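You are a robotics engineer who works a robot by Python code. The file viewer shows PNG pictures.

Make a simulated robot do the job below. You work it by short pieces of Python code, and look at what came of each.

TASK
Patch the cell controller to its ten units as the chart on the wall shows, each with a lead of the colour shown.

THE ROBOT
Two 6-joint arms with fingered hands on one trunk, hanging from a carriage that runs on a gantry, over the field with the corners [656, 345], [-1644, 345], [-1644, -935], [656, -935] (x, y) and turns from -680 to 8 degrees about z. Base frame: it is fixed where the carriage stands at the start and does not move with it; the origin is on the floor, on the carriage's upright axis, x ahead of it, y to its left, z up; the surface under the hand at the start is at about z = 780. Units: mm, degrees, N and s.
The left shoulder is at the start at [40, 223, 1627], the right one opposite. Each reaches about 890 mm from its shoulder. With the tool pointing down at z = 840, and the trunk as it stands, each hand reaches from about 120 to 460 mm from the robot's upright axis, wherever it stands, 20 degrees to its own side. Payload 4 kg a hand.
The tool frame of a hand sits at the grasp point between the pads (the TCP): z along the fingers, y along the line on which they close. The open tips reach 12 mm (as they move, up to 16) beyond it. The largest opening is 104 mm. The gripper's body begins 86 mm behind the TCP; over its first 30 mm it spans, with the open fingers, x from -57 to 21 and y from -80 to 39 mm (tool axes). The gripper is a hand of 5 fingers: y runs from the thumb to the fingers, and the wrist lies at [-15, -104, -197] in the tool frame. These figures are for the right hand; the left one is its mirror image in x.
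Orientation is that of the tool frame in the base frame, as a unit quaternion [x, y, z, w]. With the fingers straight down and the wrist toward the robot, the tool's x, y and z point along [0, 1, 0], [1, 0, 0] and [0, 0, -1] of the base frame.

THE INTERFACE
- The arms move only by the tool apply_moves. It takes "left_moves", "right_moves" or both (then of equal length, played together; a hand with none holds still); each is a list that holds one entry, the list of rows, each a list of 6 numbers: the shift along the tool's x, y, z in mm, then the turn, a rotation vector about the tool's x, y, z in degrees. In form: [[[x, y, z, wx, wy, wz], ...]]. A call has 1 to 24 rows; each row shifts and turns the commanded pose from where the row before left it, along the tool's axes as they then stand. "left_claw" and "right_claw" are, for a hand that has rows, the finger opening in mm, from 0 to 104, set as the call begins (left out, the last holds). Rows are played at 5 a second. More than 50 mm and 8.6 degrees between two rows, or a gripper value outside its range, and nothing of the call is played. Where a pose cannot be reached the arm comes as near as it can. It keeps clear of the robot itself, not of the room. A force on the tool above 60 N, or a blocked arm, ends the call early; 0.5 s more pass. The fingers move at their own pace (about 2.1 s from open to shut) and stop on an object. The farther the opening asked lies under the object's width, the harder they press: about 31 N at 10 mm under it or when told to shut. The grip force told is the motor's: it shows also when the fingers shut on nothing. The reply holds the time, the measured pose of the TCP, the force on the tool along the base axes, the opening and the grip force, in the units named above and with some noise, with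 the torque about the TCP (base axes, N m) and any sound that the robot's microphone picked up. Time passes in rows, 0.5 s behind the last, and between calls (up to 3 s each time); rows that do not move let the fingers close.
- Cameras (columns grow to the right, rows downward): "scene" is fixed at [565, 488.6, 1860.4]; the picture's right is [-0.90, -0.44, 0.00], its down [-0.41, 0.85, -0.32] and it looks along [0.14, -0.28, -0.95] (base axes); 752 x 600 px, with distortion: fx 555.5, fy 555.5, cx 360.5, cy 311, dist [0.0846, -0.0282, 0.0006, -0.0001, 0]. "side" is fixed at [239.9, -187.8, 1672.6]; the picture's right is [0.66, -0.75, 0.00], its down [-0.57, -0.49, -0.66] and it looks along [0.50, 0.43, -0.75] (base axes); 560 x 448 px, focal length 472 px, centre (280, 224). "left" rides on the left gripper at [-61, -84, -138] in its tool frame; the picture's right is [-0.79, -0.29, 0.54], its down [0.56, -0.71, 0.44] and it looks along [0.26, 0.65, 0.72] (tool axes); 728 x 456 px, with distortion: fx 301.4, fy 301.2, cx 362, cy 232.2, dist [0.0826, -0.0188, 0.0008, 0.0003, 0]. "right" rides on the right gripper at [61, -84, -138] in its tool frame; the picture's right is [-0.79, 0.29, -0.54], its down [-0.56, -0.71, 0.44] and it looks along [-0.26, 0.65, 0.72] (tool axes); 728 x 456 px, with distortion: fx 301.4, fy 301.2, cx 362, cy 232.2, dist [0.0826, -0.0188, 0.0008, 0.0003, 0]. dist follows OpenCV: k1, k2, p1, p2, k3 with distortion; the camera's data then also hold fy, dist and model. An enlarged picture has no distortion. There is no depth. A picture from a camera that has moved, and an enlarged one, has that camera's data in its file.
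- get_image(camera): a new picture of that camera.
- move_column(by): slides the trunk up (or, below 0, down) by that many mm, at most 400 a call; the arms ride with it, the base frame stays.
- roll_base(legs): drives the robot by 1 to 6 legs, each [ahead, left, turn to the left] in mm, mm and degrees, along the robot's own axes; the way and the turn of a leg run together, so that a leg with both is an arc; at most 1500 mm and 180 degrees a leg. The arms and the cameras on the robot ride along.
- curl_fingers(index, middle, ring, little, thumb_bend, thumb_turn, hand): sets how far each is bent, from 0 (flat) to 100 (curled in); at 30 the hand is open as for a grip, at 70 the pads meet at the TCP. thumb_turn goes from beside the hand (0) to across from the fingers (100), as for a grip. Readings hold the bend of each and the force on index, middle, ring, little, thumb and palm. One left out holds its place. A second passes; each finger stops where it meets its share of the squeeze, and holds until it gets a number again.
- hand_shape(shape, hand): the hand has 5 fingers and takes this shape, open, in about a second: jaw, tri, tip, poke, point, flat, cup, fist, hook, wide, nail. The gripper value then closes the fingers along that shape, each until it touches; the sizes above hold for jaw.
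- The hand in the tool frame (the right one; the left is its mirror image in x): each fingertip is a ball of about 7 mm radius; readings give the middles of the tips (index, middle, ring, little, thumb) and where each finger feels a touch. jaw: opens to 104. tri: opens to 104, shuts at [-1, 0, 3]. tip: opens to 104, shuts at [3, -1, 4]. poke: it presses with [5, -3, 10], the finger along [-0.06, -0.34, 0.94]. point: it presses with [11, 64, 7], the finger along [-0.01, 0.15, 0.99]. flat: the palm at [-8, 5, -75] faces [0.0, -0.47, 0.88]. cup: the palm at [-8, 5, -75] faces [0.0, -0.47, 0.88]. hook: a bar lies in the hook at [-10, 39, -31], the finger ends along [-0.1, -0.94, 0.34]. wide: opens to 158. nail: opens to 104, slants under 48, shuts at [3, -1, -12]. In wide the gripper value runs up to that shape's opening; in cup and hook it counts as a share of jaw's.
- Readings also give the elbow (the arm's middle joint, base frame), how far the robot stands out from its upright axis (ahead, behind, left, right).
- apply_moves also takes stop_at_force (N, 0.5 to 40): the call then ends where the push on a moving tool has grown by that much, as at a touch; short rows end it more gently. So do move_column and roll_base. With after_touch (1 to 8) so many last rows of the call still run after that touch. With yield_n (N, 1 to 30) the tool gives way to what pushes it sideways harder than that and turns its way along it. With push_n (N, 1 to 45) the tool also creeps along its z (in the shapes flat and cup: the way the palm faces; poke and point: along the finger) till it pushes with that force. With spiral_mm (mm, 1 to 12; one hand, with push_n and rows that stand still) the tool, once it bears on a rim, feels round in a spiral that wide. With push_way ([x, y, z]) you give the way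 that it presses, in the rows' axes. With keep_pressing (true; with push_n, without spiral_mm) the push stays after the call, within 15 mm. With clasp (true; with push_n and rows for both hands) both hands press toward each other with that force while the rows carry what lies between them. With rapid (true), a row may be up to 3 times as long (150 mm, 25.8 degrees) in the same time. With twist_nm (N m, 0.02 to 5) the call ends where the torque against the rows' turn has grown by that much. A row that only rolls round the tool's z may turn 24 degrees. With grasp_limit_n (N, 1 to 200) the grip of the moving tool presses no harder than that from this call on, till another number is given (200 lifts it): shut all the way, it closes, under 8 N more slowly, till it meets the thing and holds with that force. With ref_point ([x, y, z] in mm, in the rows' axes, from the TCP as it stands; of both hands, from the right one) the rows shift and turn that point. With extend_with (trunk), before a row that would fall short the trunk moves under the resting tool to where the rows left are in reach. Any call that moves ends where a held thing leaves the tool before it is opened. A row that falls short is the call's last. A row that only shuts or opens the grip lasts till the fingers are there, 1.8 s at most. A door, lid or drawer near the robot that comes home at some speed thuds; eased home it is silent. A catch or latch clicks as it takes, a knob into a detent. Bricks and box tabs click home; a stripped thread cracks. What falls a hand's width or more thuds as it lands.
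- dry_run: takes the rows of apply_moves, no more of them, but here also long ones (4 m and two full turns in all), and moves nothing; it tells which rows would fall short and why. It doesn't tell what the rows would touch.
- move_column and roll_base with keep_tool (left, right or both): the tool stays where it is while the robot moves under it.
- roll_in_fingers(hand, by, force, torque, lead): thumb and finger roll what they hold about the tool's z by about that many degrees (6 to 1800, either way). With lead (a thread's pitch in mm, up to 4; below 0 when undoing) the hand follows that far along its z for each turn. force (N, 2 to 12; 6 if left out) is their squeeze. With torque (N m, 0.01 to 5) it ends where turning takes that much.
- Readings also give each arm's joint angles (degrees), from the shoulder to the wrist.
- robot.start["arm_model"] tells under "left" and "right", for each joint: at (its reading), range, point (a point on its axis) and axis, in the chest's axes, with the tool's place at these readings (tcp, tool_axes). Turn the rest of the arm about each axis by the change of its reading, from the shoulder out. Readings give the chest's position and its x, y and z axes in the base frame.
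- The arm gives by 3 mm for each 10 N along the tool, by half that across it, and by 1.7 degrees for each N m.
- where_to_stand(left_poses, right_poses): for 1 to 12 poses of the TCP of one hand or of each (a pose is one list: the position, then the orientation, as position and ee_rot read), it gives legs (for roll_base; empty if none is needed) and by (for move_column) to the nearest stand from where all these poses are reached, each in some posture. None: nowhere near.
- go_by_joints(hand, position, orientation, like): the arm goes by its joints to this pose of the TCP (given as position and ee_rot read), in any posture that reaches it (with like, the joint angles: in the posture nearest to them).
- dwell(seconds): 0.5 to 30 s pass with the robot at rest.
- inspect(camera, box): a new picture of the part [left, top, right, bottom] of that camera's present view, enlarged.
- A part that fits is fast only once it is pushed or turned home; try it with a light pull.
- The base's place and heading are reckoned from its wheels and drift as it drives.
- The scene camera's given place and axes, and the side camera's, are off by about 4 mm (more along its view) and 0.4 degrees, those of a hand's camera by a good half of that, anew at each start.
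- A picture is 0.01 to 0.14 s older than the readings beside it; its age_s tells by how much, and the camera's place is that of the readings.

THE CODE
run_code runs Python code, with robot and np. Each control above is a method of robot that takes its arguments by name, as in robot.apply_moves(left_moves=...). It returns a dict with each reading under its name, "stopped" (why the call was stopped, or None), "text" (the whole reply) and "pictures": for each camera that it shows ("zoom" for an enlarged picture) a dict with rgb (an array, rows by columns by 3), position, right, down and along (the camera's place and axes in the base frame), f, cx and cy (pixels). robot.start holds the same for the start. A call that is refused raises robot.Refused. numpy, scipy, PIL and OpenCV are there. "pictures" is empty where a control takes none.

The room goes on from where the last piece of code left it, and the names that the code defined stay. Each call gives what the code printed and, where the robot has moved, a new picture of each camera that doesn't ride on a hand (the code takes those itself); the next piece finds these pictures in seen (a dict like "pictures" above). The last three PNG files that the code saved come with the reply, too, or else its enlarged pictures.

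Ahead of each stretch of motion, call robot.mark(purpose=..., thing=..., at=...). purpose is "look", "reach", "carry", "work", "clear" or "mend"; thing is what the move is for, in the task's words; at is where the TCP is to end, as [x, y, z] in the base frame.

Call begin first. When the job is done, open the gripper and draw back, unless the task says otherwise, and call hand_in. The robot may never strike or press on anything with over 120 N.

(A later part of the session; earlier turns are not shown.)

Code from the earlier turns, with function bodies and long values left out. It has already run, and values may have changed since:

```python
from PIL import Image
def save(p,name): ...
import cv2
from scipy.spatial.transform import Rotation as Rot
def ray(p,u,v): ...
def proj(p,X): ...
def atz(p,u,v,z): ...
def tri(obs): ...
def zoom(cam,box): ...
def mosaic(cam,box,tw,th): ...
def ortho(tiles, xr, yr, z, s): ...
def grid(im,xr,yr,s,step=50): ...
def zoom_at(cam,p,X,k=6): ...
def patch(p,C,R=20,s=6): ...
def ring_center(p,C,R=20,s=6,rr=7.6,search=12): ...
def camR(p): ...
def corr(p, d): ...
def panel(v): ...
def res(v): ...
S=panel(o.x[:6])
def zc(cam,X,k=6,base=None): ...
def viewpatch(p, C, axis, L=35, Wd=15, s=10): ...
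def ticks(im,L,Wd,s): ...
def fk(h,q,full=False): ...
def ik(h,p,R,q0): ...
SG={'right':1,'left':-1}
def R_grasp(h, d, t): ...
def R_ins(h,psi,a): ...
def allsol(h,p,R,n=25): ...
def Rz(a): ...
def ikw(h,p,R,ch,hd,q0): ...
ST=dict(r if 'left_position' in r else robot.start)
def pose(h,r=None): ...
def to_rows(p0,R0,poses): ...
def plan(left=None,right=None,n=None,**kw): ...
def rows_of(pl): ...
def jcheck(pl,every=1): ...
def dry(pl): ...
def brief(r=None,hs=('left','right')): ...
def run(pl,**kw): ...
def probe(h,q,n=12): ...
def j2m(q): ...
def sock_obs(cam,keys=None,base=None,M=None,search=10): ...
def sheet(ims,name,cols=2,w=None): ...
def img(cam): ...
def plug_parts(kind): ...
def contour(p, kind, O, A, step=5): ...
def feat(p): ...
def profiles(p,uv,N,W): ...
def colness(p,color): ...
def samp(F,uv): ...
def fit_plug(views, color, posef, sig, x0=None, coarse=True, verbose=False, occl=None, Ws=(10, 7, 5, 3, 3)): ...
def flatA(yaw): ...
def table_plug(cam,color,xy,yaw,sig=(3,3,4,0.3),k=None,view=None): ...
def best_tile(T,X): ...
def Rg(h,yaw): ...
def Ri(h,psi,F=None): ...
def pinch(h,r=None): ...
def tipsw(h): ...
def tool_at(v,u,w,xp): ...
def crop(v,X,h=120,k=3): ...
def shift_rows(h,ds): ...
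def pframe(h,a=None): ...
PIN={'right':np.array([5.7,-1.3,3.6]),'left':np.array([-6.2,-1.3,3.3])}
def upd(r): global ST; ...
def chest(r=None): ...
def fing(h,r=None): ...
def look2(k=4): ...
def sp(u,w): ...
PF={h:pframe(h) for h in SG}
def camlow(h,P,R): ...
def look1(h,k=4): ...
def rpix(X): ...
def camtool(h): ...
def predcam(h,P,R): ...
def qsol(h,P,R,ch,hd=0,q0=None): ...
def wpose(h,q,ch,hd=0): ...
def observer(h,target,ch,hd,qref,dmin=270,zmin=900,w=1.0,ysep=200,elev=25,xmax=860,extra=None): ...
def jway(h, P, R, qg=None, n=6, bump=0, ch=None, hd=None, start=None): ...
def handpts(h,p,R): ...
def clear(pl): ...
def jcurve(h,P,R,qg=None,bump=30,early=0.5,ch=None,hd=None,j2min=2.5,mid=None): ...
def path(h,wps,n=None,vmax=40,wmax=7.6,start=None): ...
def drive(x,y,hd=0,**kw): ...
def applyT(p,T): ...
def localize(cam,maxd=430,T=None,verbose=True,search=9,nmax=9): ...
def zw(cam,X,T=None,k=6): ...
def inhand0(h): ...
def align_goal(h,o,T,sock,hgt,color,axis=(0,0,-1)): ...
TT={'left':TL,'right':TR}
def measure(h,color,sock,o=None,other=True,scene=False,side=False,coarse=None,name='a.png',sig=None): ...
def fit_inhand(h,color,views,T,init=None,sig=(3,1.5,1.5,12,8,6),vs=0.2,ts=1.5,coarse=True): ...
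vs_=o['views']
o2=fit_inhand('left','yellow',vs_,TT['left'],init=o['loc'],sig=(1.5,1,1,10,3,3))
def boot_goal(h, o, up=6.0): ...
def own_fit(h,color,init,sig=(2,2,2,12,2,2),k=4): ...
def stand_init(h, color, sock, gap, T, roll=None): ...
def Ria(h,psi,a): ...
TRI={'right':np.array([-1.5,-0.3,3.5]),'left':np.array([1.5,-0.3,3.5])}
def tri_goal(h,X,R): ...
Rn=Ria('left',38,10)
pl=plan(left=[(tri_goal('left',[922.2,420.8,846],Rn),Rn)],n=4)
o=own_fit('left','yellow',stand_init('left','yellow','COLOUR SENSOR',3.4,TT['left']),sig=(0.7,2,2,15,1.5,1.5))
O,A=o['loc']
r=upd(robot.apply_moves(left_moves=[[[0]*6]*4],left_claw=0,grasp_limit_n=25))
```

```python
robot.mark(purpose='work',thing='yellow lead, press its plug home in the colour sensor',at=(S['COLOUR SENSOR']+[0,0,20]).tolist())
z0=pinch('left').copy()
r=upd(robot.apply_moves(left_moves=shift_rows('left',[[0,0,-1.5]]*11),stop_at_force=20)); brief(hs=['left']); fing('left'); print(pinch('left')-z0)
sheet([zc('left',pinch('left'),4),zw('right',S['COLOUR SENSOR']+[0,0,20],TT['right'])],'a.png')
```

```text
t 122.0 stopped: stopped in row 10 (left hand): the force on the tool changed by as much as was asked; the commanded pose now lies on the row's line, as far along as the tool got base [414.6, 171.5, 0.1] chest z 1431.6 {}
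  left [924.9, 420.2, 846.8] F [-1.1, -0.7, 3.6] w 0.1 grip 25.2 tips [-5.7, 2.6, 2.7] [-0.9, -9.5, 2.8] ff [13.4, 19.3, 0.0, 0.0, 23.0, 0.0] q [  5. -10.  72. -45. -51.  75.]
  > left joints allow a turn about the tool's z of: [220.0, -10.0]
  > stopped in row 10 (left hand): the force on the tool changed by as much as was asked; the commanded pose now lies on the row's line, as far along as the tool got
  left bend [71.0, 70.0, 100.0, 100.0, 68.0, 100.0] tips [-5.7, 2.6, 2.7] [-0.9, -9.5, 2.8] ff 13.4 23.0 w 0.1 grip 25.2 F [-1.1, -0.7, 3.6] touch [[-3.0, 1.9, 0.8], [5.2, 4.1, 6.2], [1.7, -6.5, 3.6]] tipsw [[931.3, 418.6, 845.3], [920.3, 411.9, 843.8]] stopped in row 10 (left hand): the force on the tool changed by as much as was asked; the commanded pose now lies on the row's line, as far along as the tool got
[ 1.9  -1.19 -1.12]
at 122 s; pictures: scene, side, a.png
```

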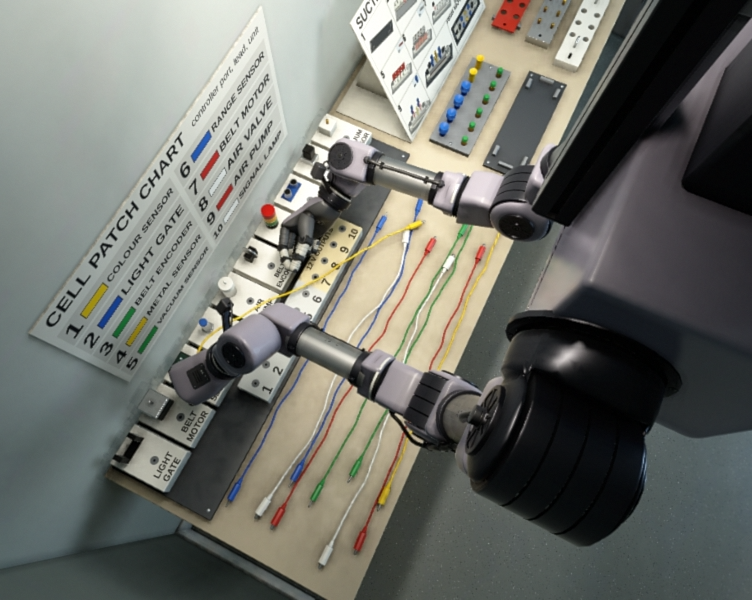

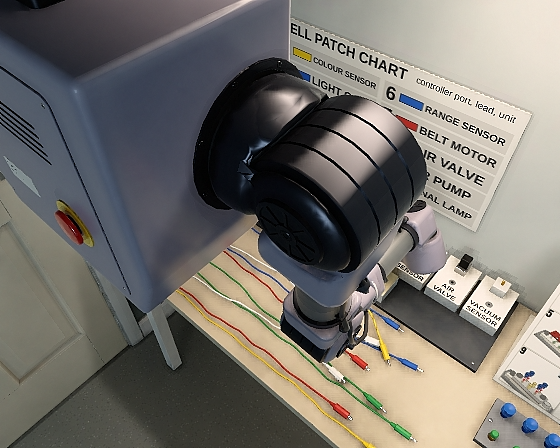

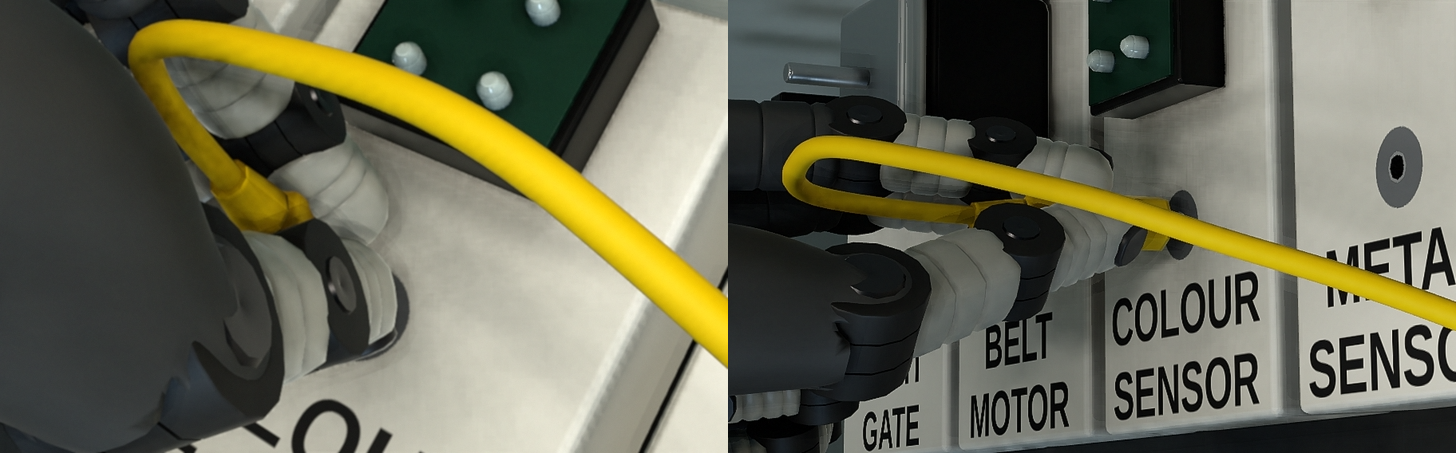

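```python
TT['right']=localize('right',T=TT['right']) or TT['right']
def gapview(v,sock,L=30,s=12):
    C=S[sock]+[0,0,12]; vv=C-v['position']; hz=np.array([vv[0],vv[1],0]); hz/=np.linalg.norm(hz); b=np.array([hz[1],-hz[0],0])
    t=np.arange(-22,22,1/s); w=np.arange(L-12,-20,-1/s); Tg,Wg=np.meshgrid(t,w)
    P=C+Tg.reshape(-1,1)*b+Wg.reshape(-1,1)*np.array([0,0,1.]); uv=proj(v,P)
    im=cv2.remap(v['rgb'],uv[:,0].reshape(Tg.shape).astype(np.float32),uv[:,1].reshape(Tg.shape).astype(np.float32),cv2.INTER_CUBIC)
    for z in range(-4,L,2):
        r_=int((L-z)*s); cv2.line(im,(0,r_),(16 if z%10 else 30,r_),(255,0,255),1)
        if z%10==0: cv2.putText(im,str(z),(32,r_+4),0,0.45,(255,0,255),1)
    cv2.line(im,(22*s,im.shape[0]-25),(22*s,im.shape[0]),(255,0,255),1); cv2.line(im,(im.shape[1]-120,int(L*s)),(im.shape[1],int(L*s)),(255,0,255),1)
    return im
v=zw('right',S['COLOUR SENSOR']+[0,0,20],TT['right'])
sheet([gapview(v,'COLOUR SENSOR'),gapview(o2['views'][1] if 'views' in o2 else vs_[1],'COLOUR SENSOR'),crop(zw('right',S['METAL SENSOR'],TT['right']),S['METAL SENSOR'],45,5)],'b.png',3)
```

```text
right 17 marks, residual med 0.06 max 0.13 panel-odom at pinch [-0.7   2.04 -0.13] rot [ 0.22 -0.01 -0.08]
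at 122 s; pictures: b.png
```

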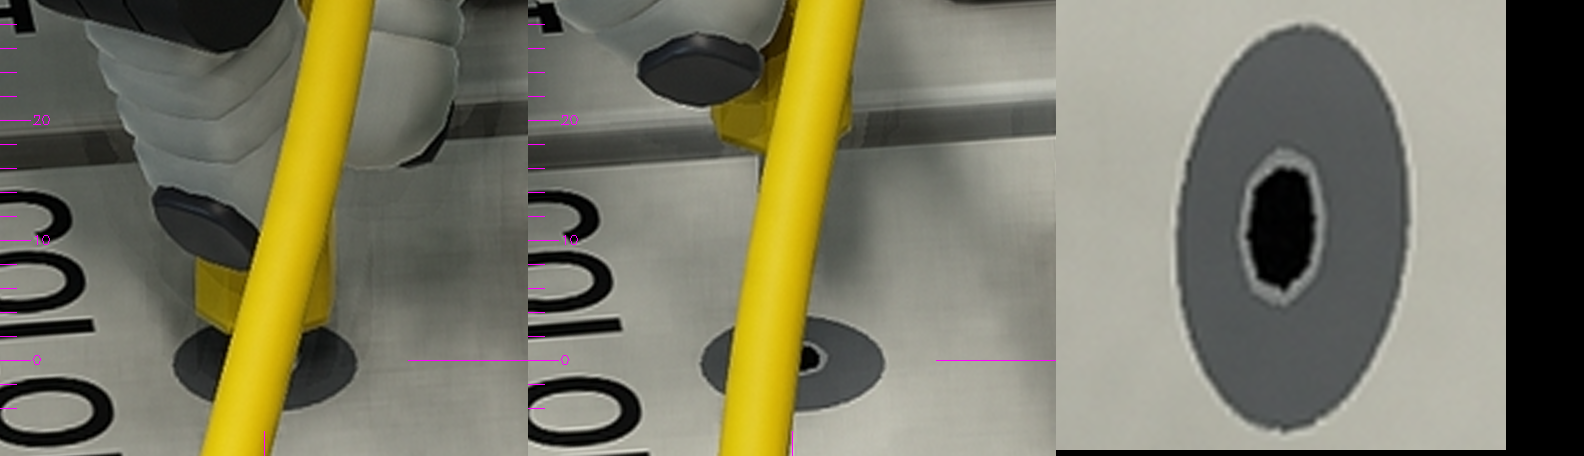

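```python
z0=pinch('left').copy(); pw=(pose('left')[1].T@np.array([0,0,-1.])).tolist()
r=upd(robot.apply_moves(left_moves=[[[0]*6]*8],push_n=28,push_way=pw,grasp_limit_n=200,keep_pressing=True)); brief(hs=['left']); fing('left'); print(pinch('left')-z0)
v=zw('right',S['COLOUR SENSOR']+[0,0,20],TT['right'])
sheet([gapview(v,'COLOUR SENSOR'),zc('left',pinch('left'),4)],'a.png')
```

```text
t 124.1 stopped: None base [414.6, 171.4, 0.1] chest z 1431.8 {'heard': 'snap'}
  left [931.4, 417.8, 832.4] F [3.3, -3.7, 17.6] w 0.1 grip 31.0 tips [-5.2, -2.8, 1.2] [-0.9, -6.9, 2.4] ff [0.1, 20.3, 0.0, 0.1, 0.1, 0.1] q [  6. -10.  68. -47. -48.  78.]
  > left joints allow a turn about the tool's z of: [170.0, -20.0]
  > heard: snap
  left bend [73.0, 71.0, 100.0, 100.0, 69.0, 100.0] tips [-5.2, -2.8, 1.2] [-0.9, -6.9, 2.4] ff 0.1 0.1 w 0.1 grip 31.0 F [3.3, -3.7, 17.6] touch [[9.6, 1.2, 1.7]] tipsw [[933.9, 412.3, 832.1], [928.3, 411.6, 829.9]] 
[  6.53  -2.41 -14.32]
at 124 s; pictures: scene, side, a.png
```

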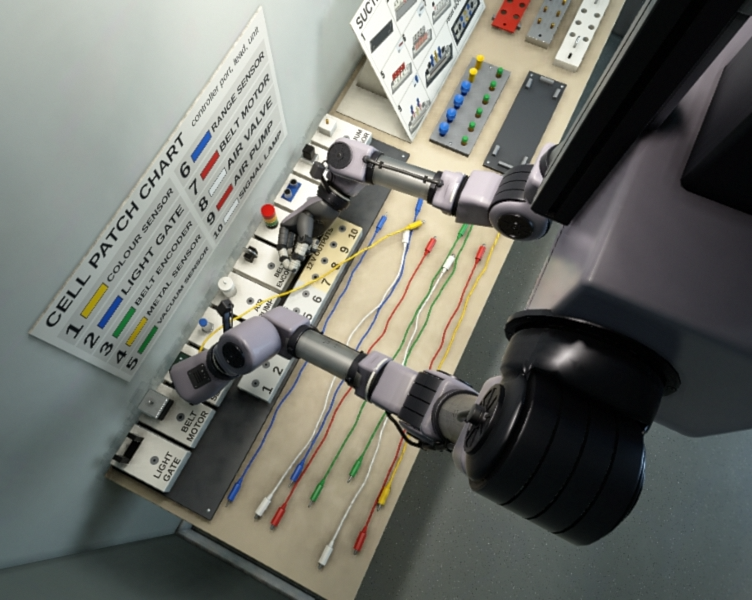

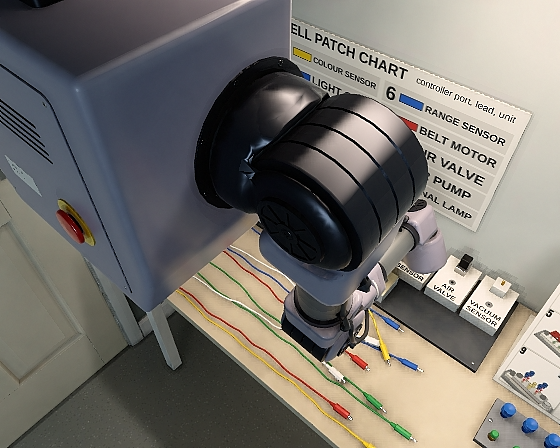

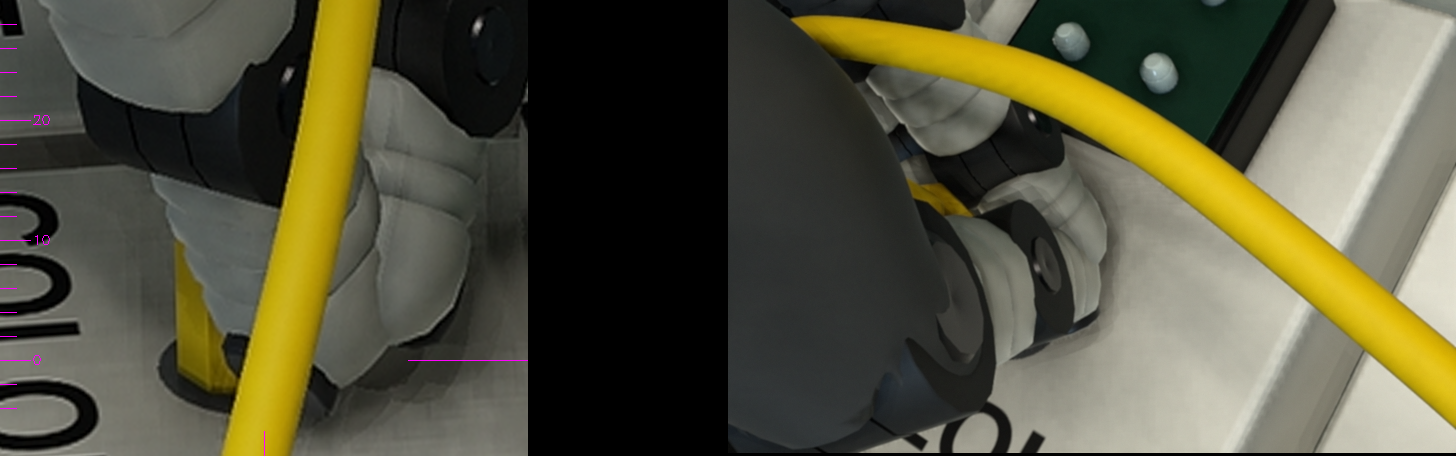

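```python
robot.mark(purpose='clear',thing='yellow lead, plug in the colour sensor',at=[926,417,846])
r=upd(robot.apply_moves(left_moves=shift_rows('left',[[0,0,5],[0,0,5],[0,0,5],[0,0,3],[0,0,0]]),left_claw=24)); brief(hs=['left']); fing('left'); print(pinch('left'))
TT['right']=localize('right',T=TT['right']) or TT['right']
v=zw('right',S['COLOUR SENSOR']+[0,0,20],TT['right'])
TT['left']=localize('left',T=TT['left']) or TT['left']
o=own_fit('left','yellow',stand_init('left','yellow','COLOUR SENSOR',0,TT['left']),sig=(0.7,2,2,15,1.5,1.5))
O,A=o['loc']; print('axis at tip level',O-A[:,0]*(O[2]-3.5)/A[2,0],'height on body',(O[2]-3.5)/A[2,0])
sheet([gapview(v,'COLOUR SENSOR'),zc('left',pinch('left'),4)],'b.png')
```

```text
t 126.2 stopped: None base [414.5, 171.5, 0.1] chest z 1431.1 {}
  left [923.2, 420.5, 839.3] F [-0.5, 0.8, 0.1] w 24.4 grip 0.0 tips [-7.0, 18.7, 3.8] [-0.4, -19.9, 2.4] ff [0.0, 0.1, 0.0, 0.0, 0.0, 0.0] q [  5. -10.  71. -45. -50.  76.]
  > left joints allow a turn about the tool's z of: [200.0, -10.0]
  left bend [61.0, 61.0, 95.0, 96.0, 61.0, 100.0] tips [-7.0, 18.7, 3.8] [-0.4, -19.9, 2.4] ff 0.0 0.0 w 24.4 grip 0.0 F [-0.5, 0.8, 0.1] touch [] tipsw [[940.6, 430.8, 837.5], [911.8, 404.3, 836.3]] 
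[927.77 415.45 837.14]
right 16 marks, residual med 0.07 max 0.14 panel-odom at pinch [-0.37  2.64  0.17] rot [ 0.15  0.01 -0.15]
left 3 marks, residual med 0.03 max 0.04 panel-odom at pinch [ 1.53 -1.65  1.82] rot [-0.02 -0.03 -0.  ]
left x [  0.11  -0.13  -0.43 -18.29  -0.68  -0.26   0.     0.     0.  ] sd [0.61 0.4  0.16 1.24 0.24 0.53 0.01 0.01 0.01] [(67, 118)] 
   tip [921.93 420.63 806.26] dir [ 0.01 -0.01 -1.  ] tilt 0.7 in tool: O [ 4.69 -1.27 18.46] d [ 0.17 -0.04  0.98]
axis at tip level [ 2.09 -0.67  3.5 ] height on body 15.195988620296282
at 126 s; pictures: scene, side, b.png
```

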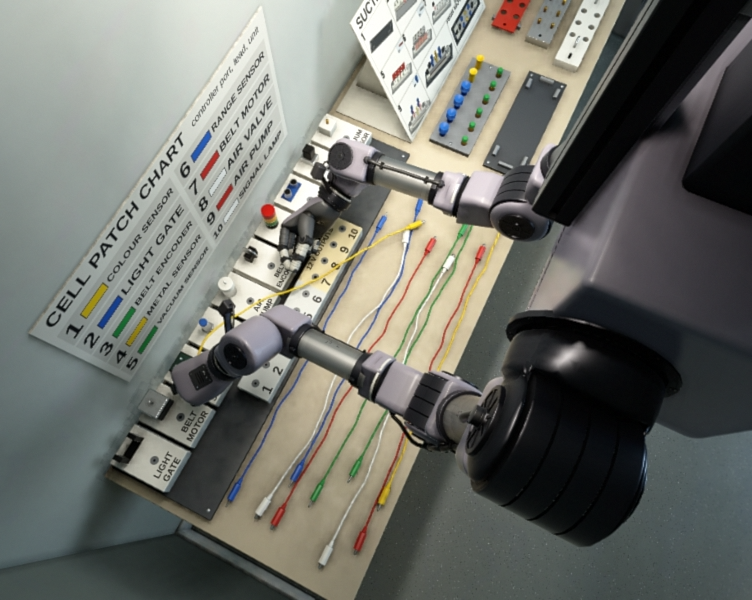

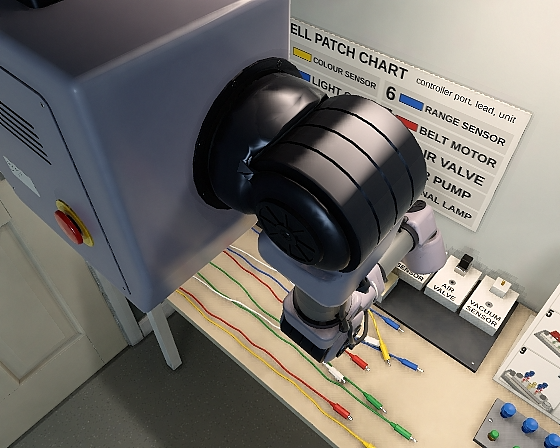

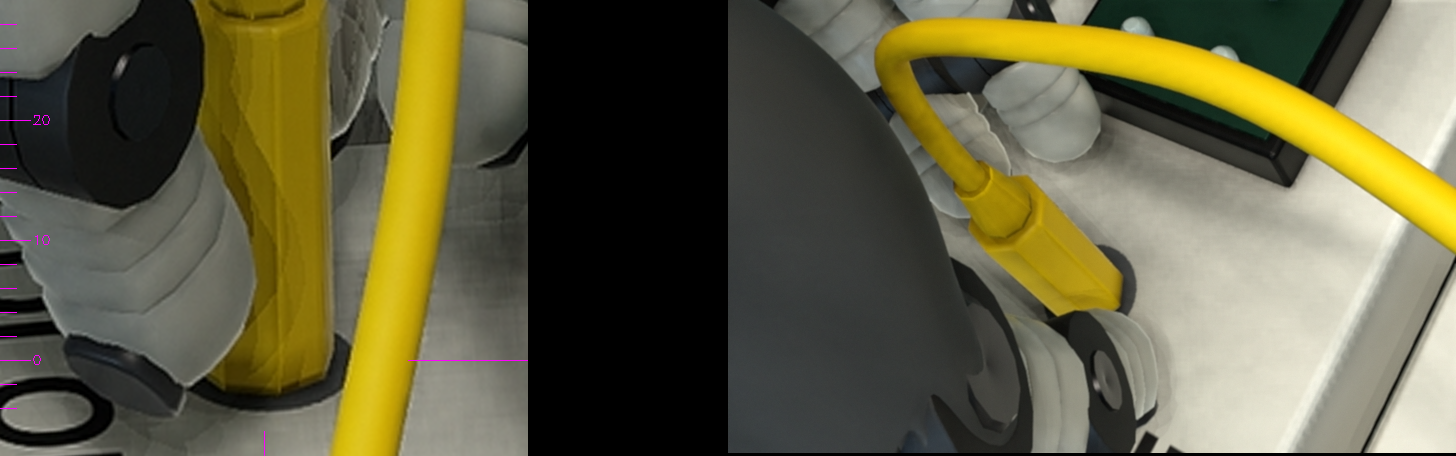

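```python
robot.mark(purpose='work',thing='yellow lead, light pull on the plug in the colour sensor',at=[923,420,841])
r=upd(robot.apply_moves(left_moves=shift_rows('left',[[0,0,1.5],[0,0,1.5],[0,0,0],[0,0,0]]),left_claw=0,grasp_limit_n=12)); fing('left'); z0=pinch('left').copy()
r=upd(robot.apply_moves(left_moves=shift_rows('left',[[0,0,1.0]]*6),stop_at_force=4)); brief(hs=['left']); print(pinch('left')-z0)
v=zw('right',S['COLOUR SENSOR']+[0,0,20],TT['right'])
sheet([gapview(v,'COLOUR SENSOR'),zc('scene',(705,-50,790),6)],'a.png')
```

```text
left bend [70.0, 70.0, 99.0, 100.0, 68.0, 100.0] tips [-6.1, 3.7, 3.6] [-0.2, -11.9, 2.9] ff 5.3 7.9 w 1.7 grip 8.3 F [1.2, 0.0, 0.1] touch [[-1.9, 3.5, 3.1], [6.0, 4.4, 4.1], [2.4, -5.7, 3.1]] tipsw [[932.9, 417.5, 839.6], [918.7, 408.7, 838.7]] 
t 129.6 stopped: stopped in row 4 (left hand): the force on the tool changed by as much as was asked; the commanded pose now lies on the row's line, as far along as the tool got base [414.5, 171.5, 0.1] chest z 1431.1 {}
  left [924.9, 418.2, 841.9] F [1.1, -0.2, 0.3] w 1.7 grip 11.8 tips [-6.1, 3.7, 3.6] [-0.2, -11.9, 2.9] ff [6.8, 8.2, 0.0, 0.0, 10.5, 0.1] q [  4. -10.  72. -45. -50.  76.]
  > left joints allow a turn about the tool's z of: [210.0, -10.0]
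  > stopped in row 4 (left hand): the force on the tool changed by as much as was asked; the commanded pose now lies on the row's line, as far along as the tool got
[-0.4 -0.3  0. ]
at 130 s; pictures: scene, side, a.png
```

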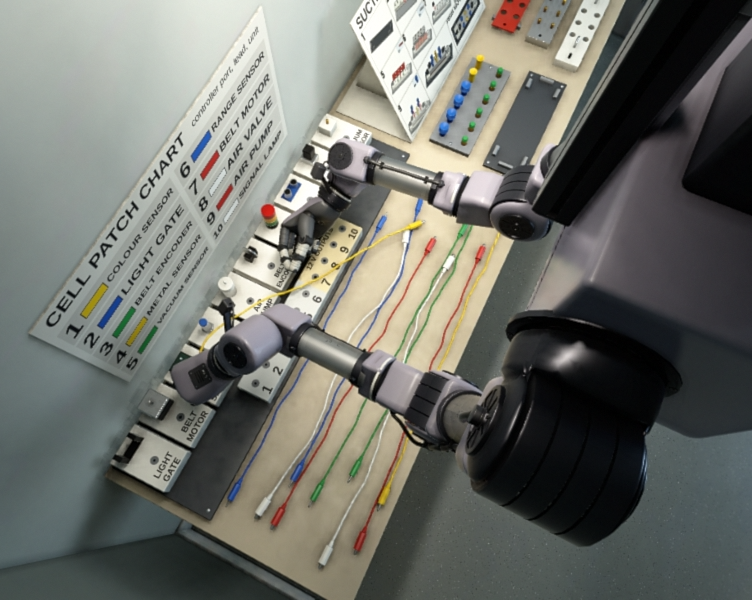

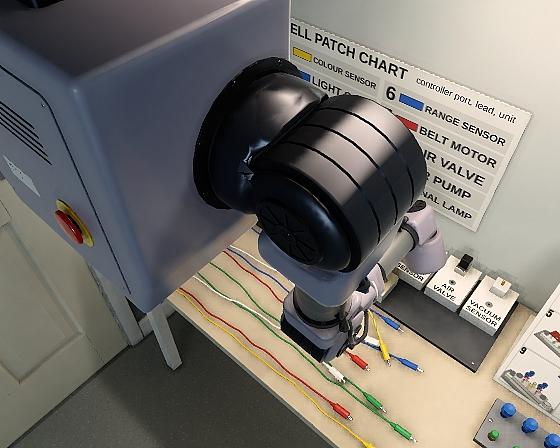

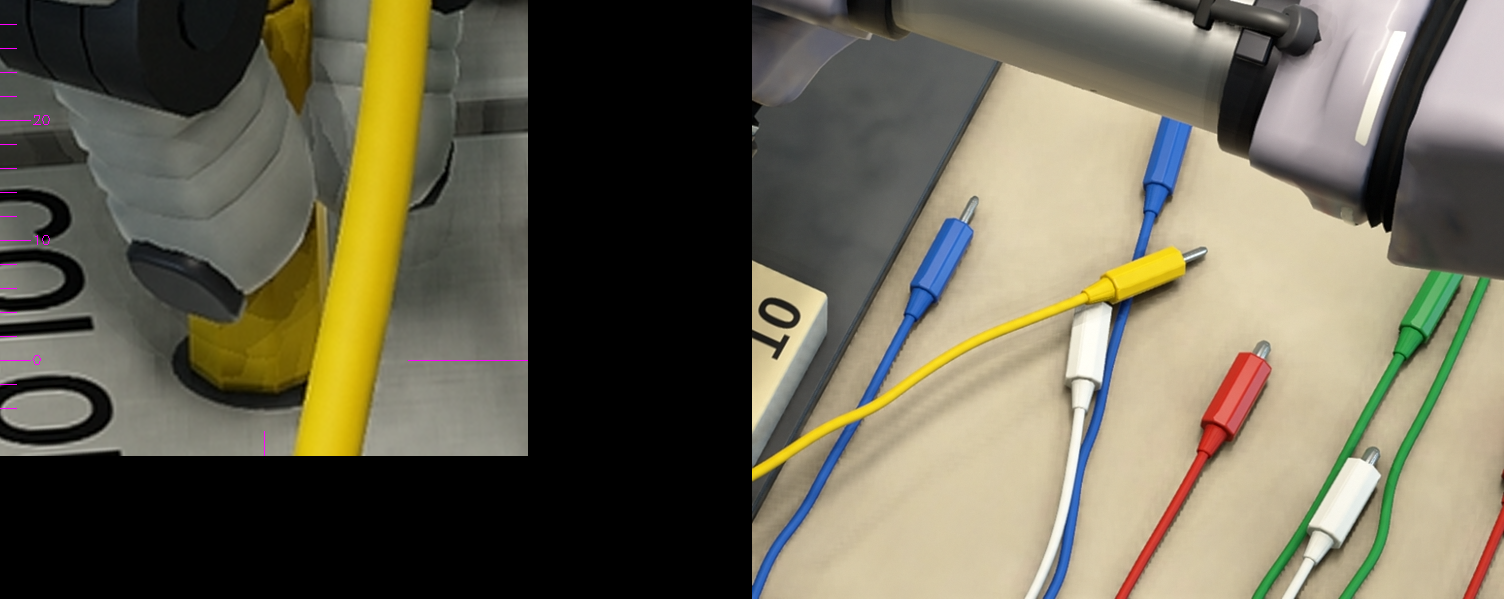

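```python
robot.mark(purpose='clear',thing='yellow lead, plug in the colour sensor',at=[800,480,930])
def back_dir(h):
    R=pose(h)[1]; e=-SG[h]*R[:,0].copy(); e[2]=0; return e/np.linalg.norm(e)
P=pinch('left'); R=pose('left')[1]; e=back_dir('left'); print(e)
r=upd(robot.apply_moves(left_moves=[[[0]*6]],left_claw=26,grasp_limit_n=200)); fing('left')
pl=plan(left=[(P+[0,0,22]+e*6,R),(P+[0,0,48]+e*45,R),(np.array([800,485,930.]),Ri('left',45))]); dry(pl); clear(pl)
r=run(pl); brief(hs=['left'])
v=zw('scene',(700,-55,790)); xr=(640,780); yr=(-130,20)
Image.fromarray(grid(ortho([v],xr,yr,787,5),xr,yr,5,20)).save('a.png')
sheet([zw('side',(700,-55,790)),zw('right',S['COLOUR SENSOR']+[0,0,30],TT['right'],4)],'b.png')
```

```text
[-0.79  0.61  0.  ]
  left bend [60.0, 60.0, 95.0, 96.0, 60.0, 100.0] tips [-6.8, 20.8, 4.2] [0.0, -21.6, 2.7] ff 0.0 0.1 w 27.7 grip 0.1 F [0.5, 0.5, -0.4] touch [] tipsw [[942.8, 430.9, 840.5], [911.5, 401.4, 839.3]] 
  left 6 rows; end q [-26.   7. 115. -12. -46.  66.] margin 12 err 0.0 min|q6| 46 max step 10
  dry: every row is in reach
left fingertips at the last pose, as now bent (base frame): [[816.0, 501.0, 931.0], [805.0, 512.0, 925.0], [755.0, 519.0, 969.0], [741.0, 529.0, 967.0], [782.0, 475.0, 928.0]]
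  left lowest 851 lowest over panel 851 max x 952 y 307..570
t 133.5 stopped: None base [414.6, 171.4, 0.1] chest z 1431.1 {}
  left [795.9, 489.2, 932.9] F [-0.1, 0.4, -0.1] w 27.7 grip 0.1 tips [-6.8, 20.8, 4.2] [0.0, -21.6, 2.7] ff [0.1, 0.0, 0.0, 0.0, 0.1, 0.0] q [-26.   8. 115. -12. -46.  66.]
  > left joints allow a turn about the tool's z of: [200.0, -90.0]
at 133 s; pictures: scene, side, a.png, b.png
```

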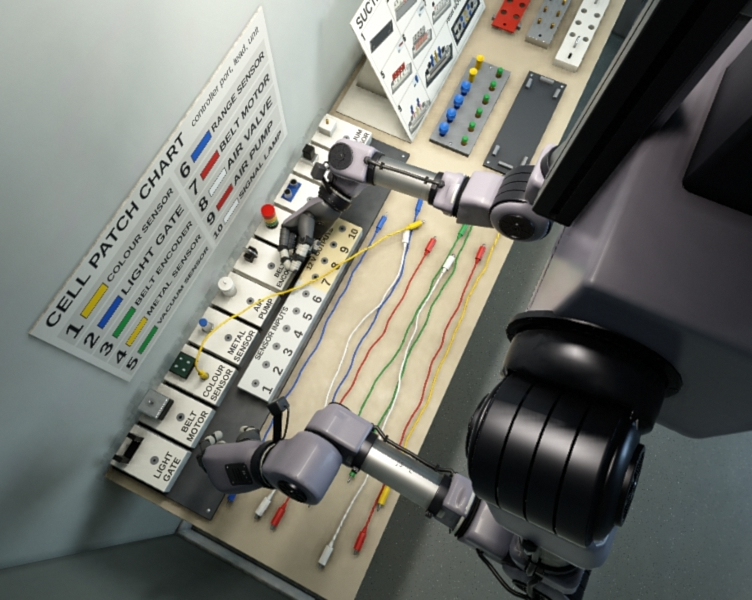

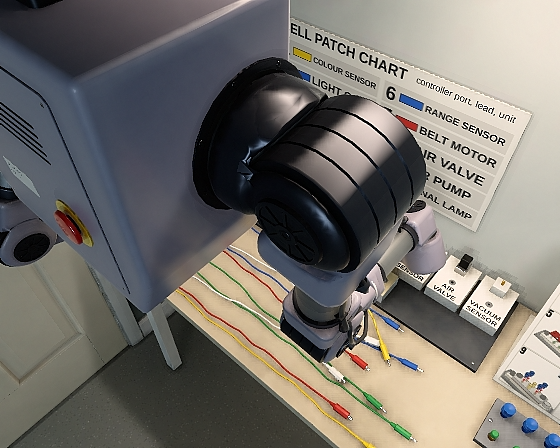

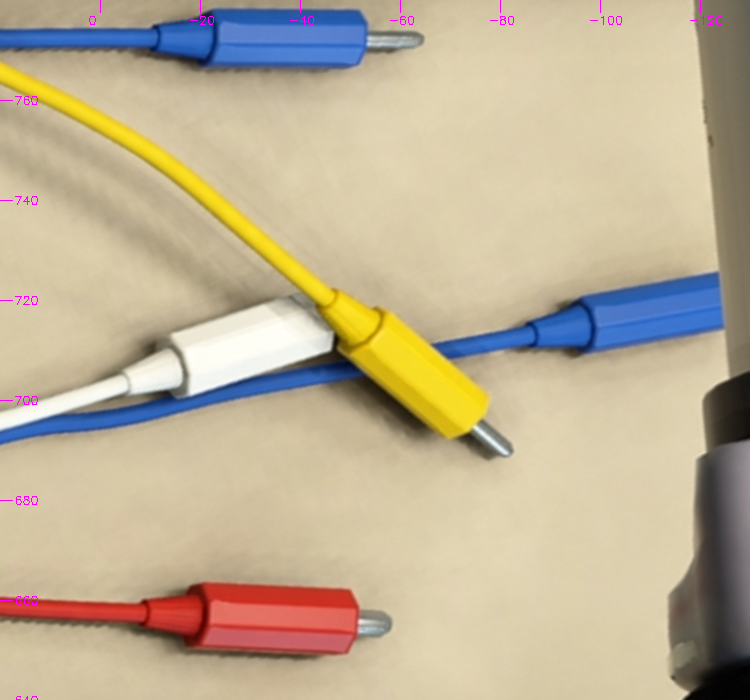

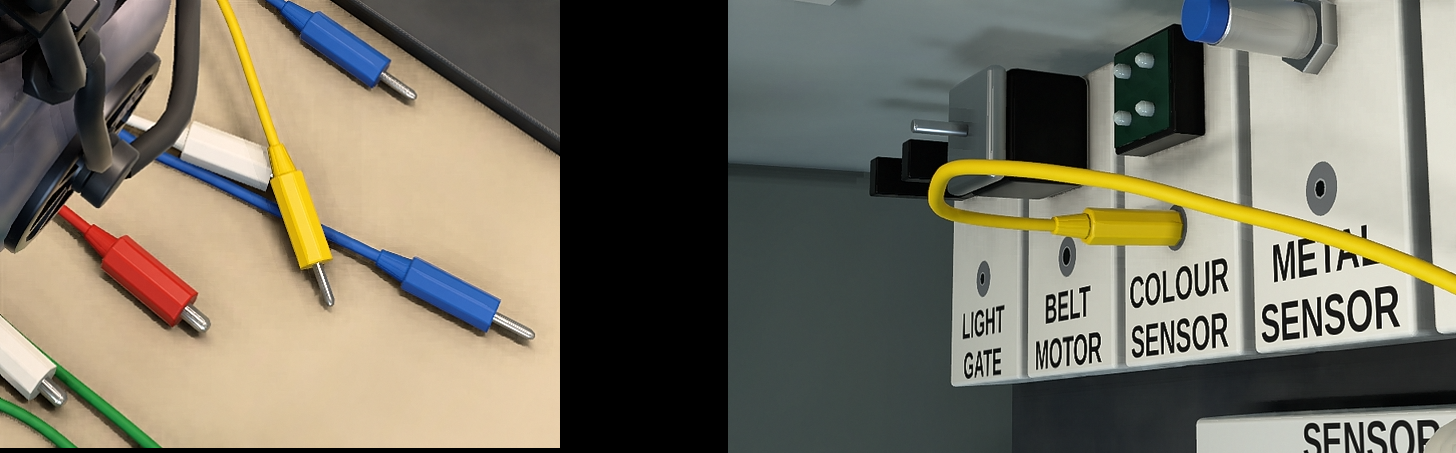

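```python
def freeA(yaw,pitch,roll=0): return flatA(yaw)@Rot.from_euler('y',pitch,degrees=True).as_matrix()@Rot.from_euler('x',roll,degrees=True).as_matrix()
def free_plug(views,color,O0,yaw,pitch=0,sig=(3,3,1.5,5,6,15),vs=0.3):
    O0=np.array(O0,float); nv=len(views)
    def f(x,i):
        O=O0+x[:3]
        if i>0: O=O+views[i]['right']*x[4+2*i]+views[i]['down']*x[5+2*i]
        return O,freeA(yaw+x[3],pitch+x[4],x[5])
    o=fit_plug(views,color,f,list(sig)+[vs]*(2*(nv-1))); o['O'],o['A']=f(o['x'],0); o['yaw']=yaw+o['x'][3]; o['pitch']=pitch+o['x'][4]; o['roll']=o['x'][5]
    print(color,'front',o['O'],'yaw %.1f pitch %.1f roll %.1f'%(o['yaw'],o['pitch'],o['roll']),'sd',o['sd'][:6],o['q']); return o
b=free_plug([zw('scene',(703,-65,790)),zw('side',(703,-65,790))],'yellow',(696,-74,786),-132,12)
sheet(b['ov'],'a.png')
def Rg(h,yaw,pitch=0,a=None):
    A=freeA(yaw,pitch); d=A[:,0]; y=A[:,1]*SG[h]
    return np.stack([d,y,np.cross(d,y)],1)@(PF[h] if a is None else pframe(h,a)).T
Gp=b['O']-b['A'][:,0]*17; Rr=Rg('right',b['yaw'],b['pitch']); print(Gp,camlow('right',Gp,Rr))
for ch in [(330,260,1431),(300,300,1431),(260,330,1431),(350,300,1431)]:
    print(ch,[qsol('right',Gp+[0,0,dz],Rr,ch,0,[0,0,0,60,-90,-60,40]) for dz in (0,50)])
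for ch in [(195,342,1431),(185,342,1431),(170,342,1400),(150,342,1370)]:
    print(ch,[qsol('right',S['p1']+[0,0,z],Ria('right',ps,a),ch,7.5,[25,-10,0,40,20,-30,10]) for z,ps,a in ((22,90,32),(60,90,32),(20,90,10),(20,75,10))])
```

```text
yellow front [697.18 -71.7  788.08] yaw -124.1 pitch 13.5 roll 12.6 sd [0.26 0.27 0.66 0.94 2.44 2.47] [(55, 70), (69, 91)]
[706.45 -58.01 792.06] (array([711.3 , 118.61, 842.98]), np.float64(828.281288069254))
(330, 260, 1431) ['[  4. -10.  49. -79. -69.  59.] j2m 1.5 err 0.0', '[  0. -12.  64. -77. -72.  48.] j2m -0.1 err 0.0']
(300, 300, 1431) ['[ 10.  -6.  43. -76. -67.  59.] j2m 5.5 err 0.0', '[  5.  -7.  60. -73. -70.  47.] j2m 4.5 err 0.0']
(260, 330, 1431) ['[ 18.  -3.  31. -74. -64.  62.] j2m 9.1 err 0.0', '[ 12.  -3.  51. -70. -69.  48.] j2m 7.8 err 0.0']
(350, 300, 1431) ['[  0.  -6.  55. -76. -67.  56.] j2m 5.4 err 0.0', '[ -4.  -8.  69. -73. -70.  45.] j2m 3.8 err 0.0']
(195, 342, 1431) ['[ 31. -13.  39.  15. -25.  10.] j2m 2.7 err 0.0', '[ 26. -14.  53.  10. -34.  14.] j2m -0.3 err 0.0', '[ 34. -18.  27. -38. -26.  45.] j2m -1.4 err 0.0', '[ 35. -19.  21. -61. -30.  79.] j2m -2.1 err 0.0']
(185, 342, 1431) ['[ 34. -13.  33.  18. -23.   8.] j2m 4.6 err 0.0', '[ 29. -14.  49.  11. -33.  14.] j2m 1.1 err 0.0', '[ 38. -18.  19. -41. -22.  51.] j2m 1.0 err 0.0', '[ 40. -18.  12. -66. -27.  87.] j2m 0.9 err 0.0']
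(170, 342, 1400) ['[ 34. -13.  40.  14. -29.  13.] j2m 4.0 err 0.0', '[ 30. -14.  52.   9. -38.  16.] j2m 1.5 err 0.0', '[ 37. -18.  28. -32. -30.  40.] j2m -0.1 err 0.0', '[ 38. -20.  22. -55. -33.  73.] j2m -1.1 err 0.0']
(150, 342, 1370) ['[ 36. -13.  41.  12. -32.  15.] j2m 5.0 err 0.0', '[ 33. -14.  53.   8. -41.  18.] j2m 2.9 err 0.0', '[ 40. -18.  30. -29. -34.  37.] j2m 0.9 err 0.0', '[ 41. -20.  24. -49. -36.  67.] j2m -0.4 err 0.0']
at 133 s; pictures: a.png
```

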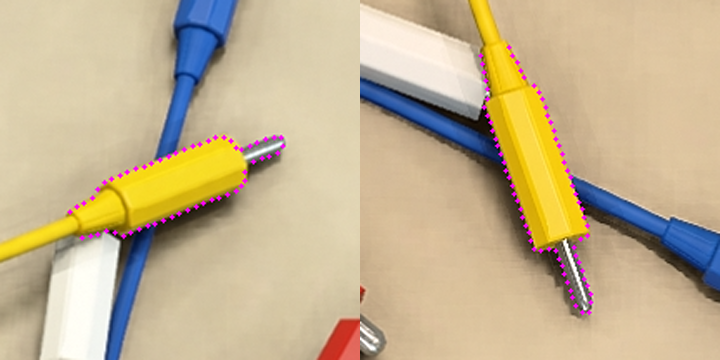

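```python
robot.mark(purpose='reach',thing='yellow lead for port 1, loose plug',at=Gp.tolist())
r=drive(290,305); brief()
pl=plan(right=jcurve('right',Gp+[0,0,55],Rr,[5,-7,0,60,-73,-70,47],bump=25)); dry(pl); clear(pl)
print(np.array([p for p,R in pl['right']])[::3])
```

```text
t 135.3 stopped: None base [289.4, 302.0, 0.1] chest z 1431.9 {}
  left [667.9, 623.2, 931.4] F [0.0, 0.2, 0.0] w 27.7 grip 0.0 tips [-6.8, 20.8, 4.2] [0.0, -21.6, 2.7] ff [0.0, 0.0, 0.0, 0.1, 0.0, 0.1] q [-26.   8. 115. -12. -47.  65.]
  right [735.4, 309.4, 895.3] F [-0.5, 0.5, 0.6] w 0.0 grip 0.0 tips [6.0, 1.8, 0.9] [3.9, -11.1, 3.9] ff [0.2, 0.1, 0.1, 0.1, 0.0, 0.0] q [  7.  -7.  76.  54. -71.  30.]
  right 19 rows; end q [  7.  -7.  58. -72. -71.  46.] margin 16 err 0.0 min|q6| 71 max step 8
  dry: every row is in reach
right fingertips at the last pose, as now bent (base frame): [[711.0, -58.0, 848.0], [720.0, -32.0, 892.0], [714.0, -33.0, 909.0], [708.0, -37.0, 924.0], [698.0, -54.0, 847.0]]
  right lowest 840 lowest over panel 9999 max x 791 y -82..314
[[734.94 299.78 903.79]
 [730.09 226.36 911.96]
 [724.06 141.23 904.21]
 [718.14  60.06 891.94]
 [713.16  -3.94 878.32]
 [709.4  -43.98 864.81]
 [706.9  -59.44 853.76]]
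at 135 s; pictures: scene, side
```

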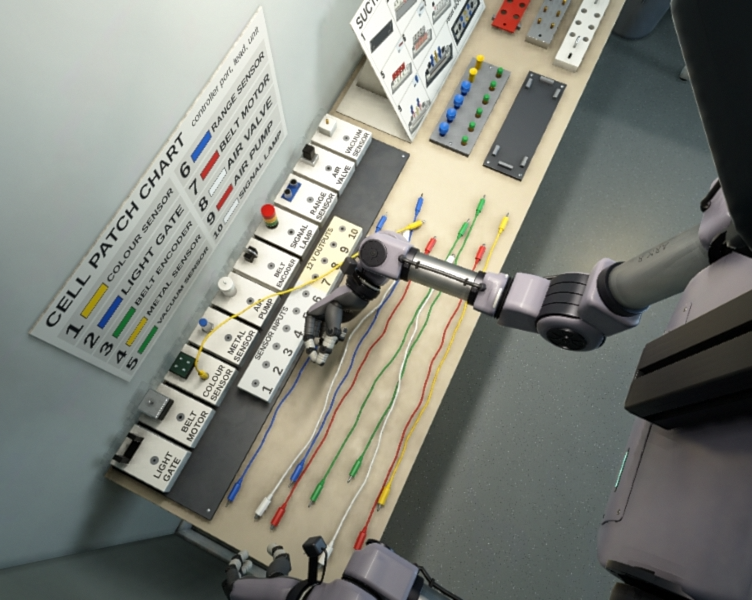

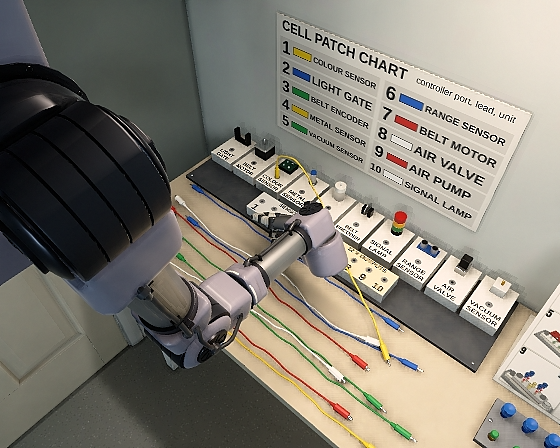

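```python
r=upd(robot.hand_shape(shape='tri',hand='right'))
pl=plan(right=jcurve('right',Gp+[0,0,45],Rr,[5,-7,0,60,-73,-70,47],bump=25))
r=run(pl,right_claw=21); fing('right')
r=upd(robot.curl_fingers(hand='right',thumb_turn=95.5)); fing('right'); print(r['right_fingertips'])
T=localize('right',T=(np.eye(3),np.zeros(3)),maxd=600)
vo=zc('right',b['O']-b['A'][:,0]*15,4)
vsd=zw('side',b['O']); vsc=zw('scene',b['O'])
b2=free_plug([vo],'yellow',b['O'],b['yaw'],b['pitch'],sig=(3,3,1.5,3,3,15))
b3=free_plug([vsd,vsc],'yellow',b['O'],b['yaw'],b['pitch'],sig=(1,1,1,2,3,15))
sheet(b2['ov']+b3['ov']+[vo],'a.png',4,w=390)
```

```text
right bend [62.0, 62.0, 95.0, 96.0, 62.0, 100.0] tips [6.8, 17.9, 3.9] [-0.1, -18.1, 2.8] ff 0.0 0.0 w 21.9 grip 0.1 F [1.0, 0.2, -0.4] touch [] tipsw [[723.4, -68.4, 835.2], [691.0, -52.1, 840.3]] 
  right bend [62.0, 62.0, 95.0, 96.0, 63.0, 97.0] tips [6.8, 17.9, 3.9] [5.8, -18.9, 3.0] ff 0.0 0.1 w 22.2 grip 0.0 F [0.2, -0.5, 0.4] touch [] tipsw [[723.5, -68.2, 835.2], [692.4, -48.5, 835.7]] 
[[6.8, 17.9, 3.9], [-10.4, 17.7, 4.2], [-25.6, -7.8, -54.8], [-43.0, -10.3, -61.3], [5.8, -18.9, 3.0]]
right only 2 marks
yellow front [697.78 -71.77 788.63] yaw -124.3 pitch 14.6 roll 5.2 sd [0.25 1.51 0.78 0.75 0.47 2.42] [(63, 111)]
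yellow front [697.44 -71.43 788.33] yaw -123.9 pitch 13.4 roll 10.0 sd [0.39 0.27 0.74 0.91 2.43 3.47] [(60, 90), (4, 70)]
at 142 s; pictures: scene, side, a.png
```

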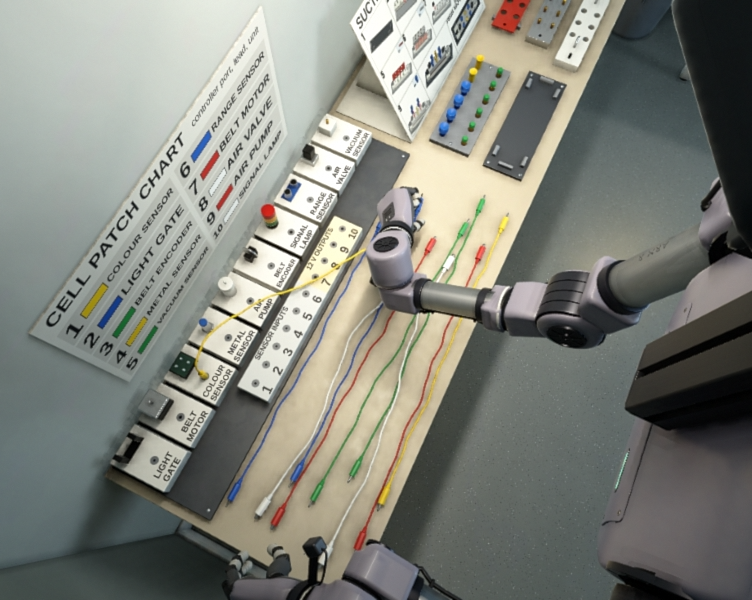

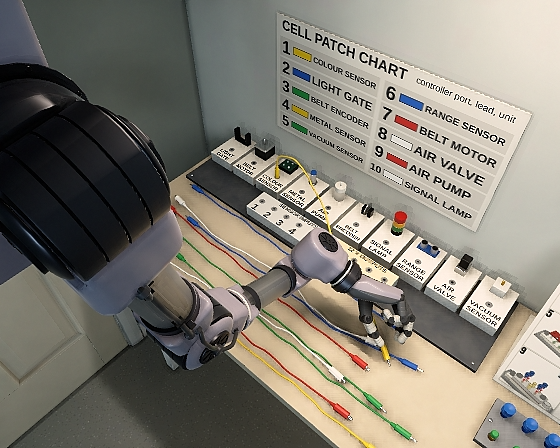

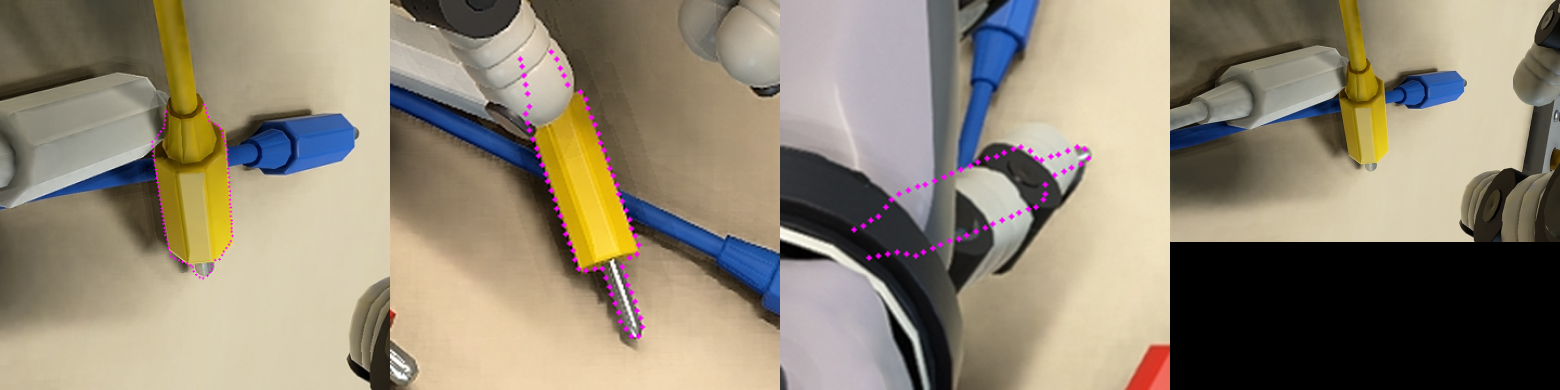

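```python
Gp=b2['O']-b2['A'][:,0]*16.5; Rr=Rg('right',-124.2,14)
pl=plan(right=[(Gp+[0,0,14],Rr),(Gp+[0,0,0.5],Rr)],n=6); r=run(pl); fing('right'); print(Gp,pinch('right'))
p,R=pose('right'); o=own_fit('right','yellow',(R.T@(b2['O']-p),R.T@b2['A']),sig=(1.5,1.5,2.5,10,2,2))
def rel(h,o):
    t=np.array(ST[h+'_fingertips']); m=(t[0]+t[4])/2; O,A=o['loc']; v=m-O; s=-v@A[:,0]; off=pose(h)[1]@(O-A[:,0]*s-m)
    print('   pinch %.1f behind the front; axis - pinch (base)'%s,off); return s,off
rel('right',o)
sheet(o['ov']+[zc('right',pinch('right'),5),crop(zw('side',Gp),Gp,90,3)],'b.png',3,w=500)
```

```text
right bend [62.0, 62.0, 95.0, 96.0, 63.0, 97.0] tips [6.8, 17.9, 3.9] [5.8, -18.9, 3.0] ff 0.0 0.1 w 22.2 grip 0.0 F [0.2, -0.2, 0.4] touch [] tipsw [[722.6, -67.5, 794.0], [691.7, -47.5, 794.7]] 
[706.77 -58.58 792.79] [706.16 -57.51 794.71]
right x [-1.62  0.57  0.09  6.89  0.11  1.4   0.    0.    0.  ] sd [0.81 0.48 0.13 4.06 0.2  0.58 0.01 0.01 0.01] [(53, 111)] 
   tip [692.11 -82.43 785.66] dir [-0.52 -0.81 -0.25] tilt 75.4 in tool: O [ 0.08  0.32 18.58] d [-0.44 -0.    0.9 ]
   pinch 16.3 behind the front; axis - pinch (base) [ 0.9  -0.24 -1.08]
at 143 s; pictures: scene, side, b.png
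```

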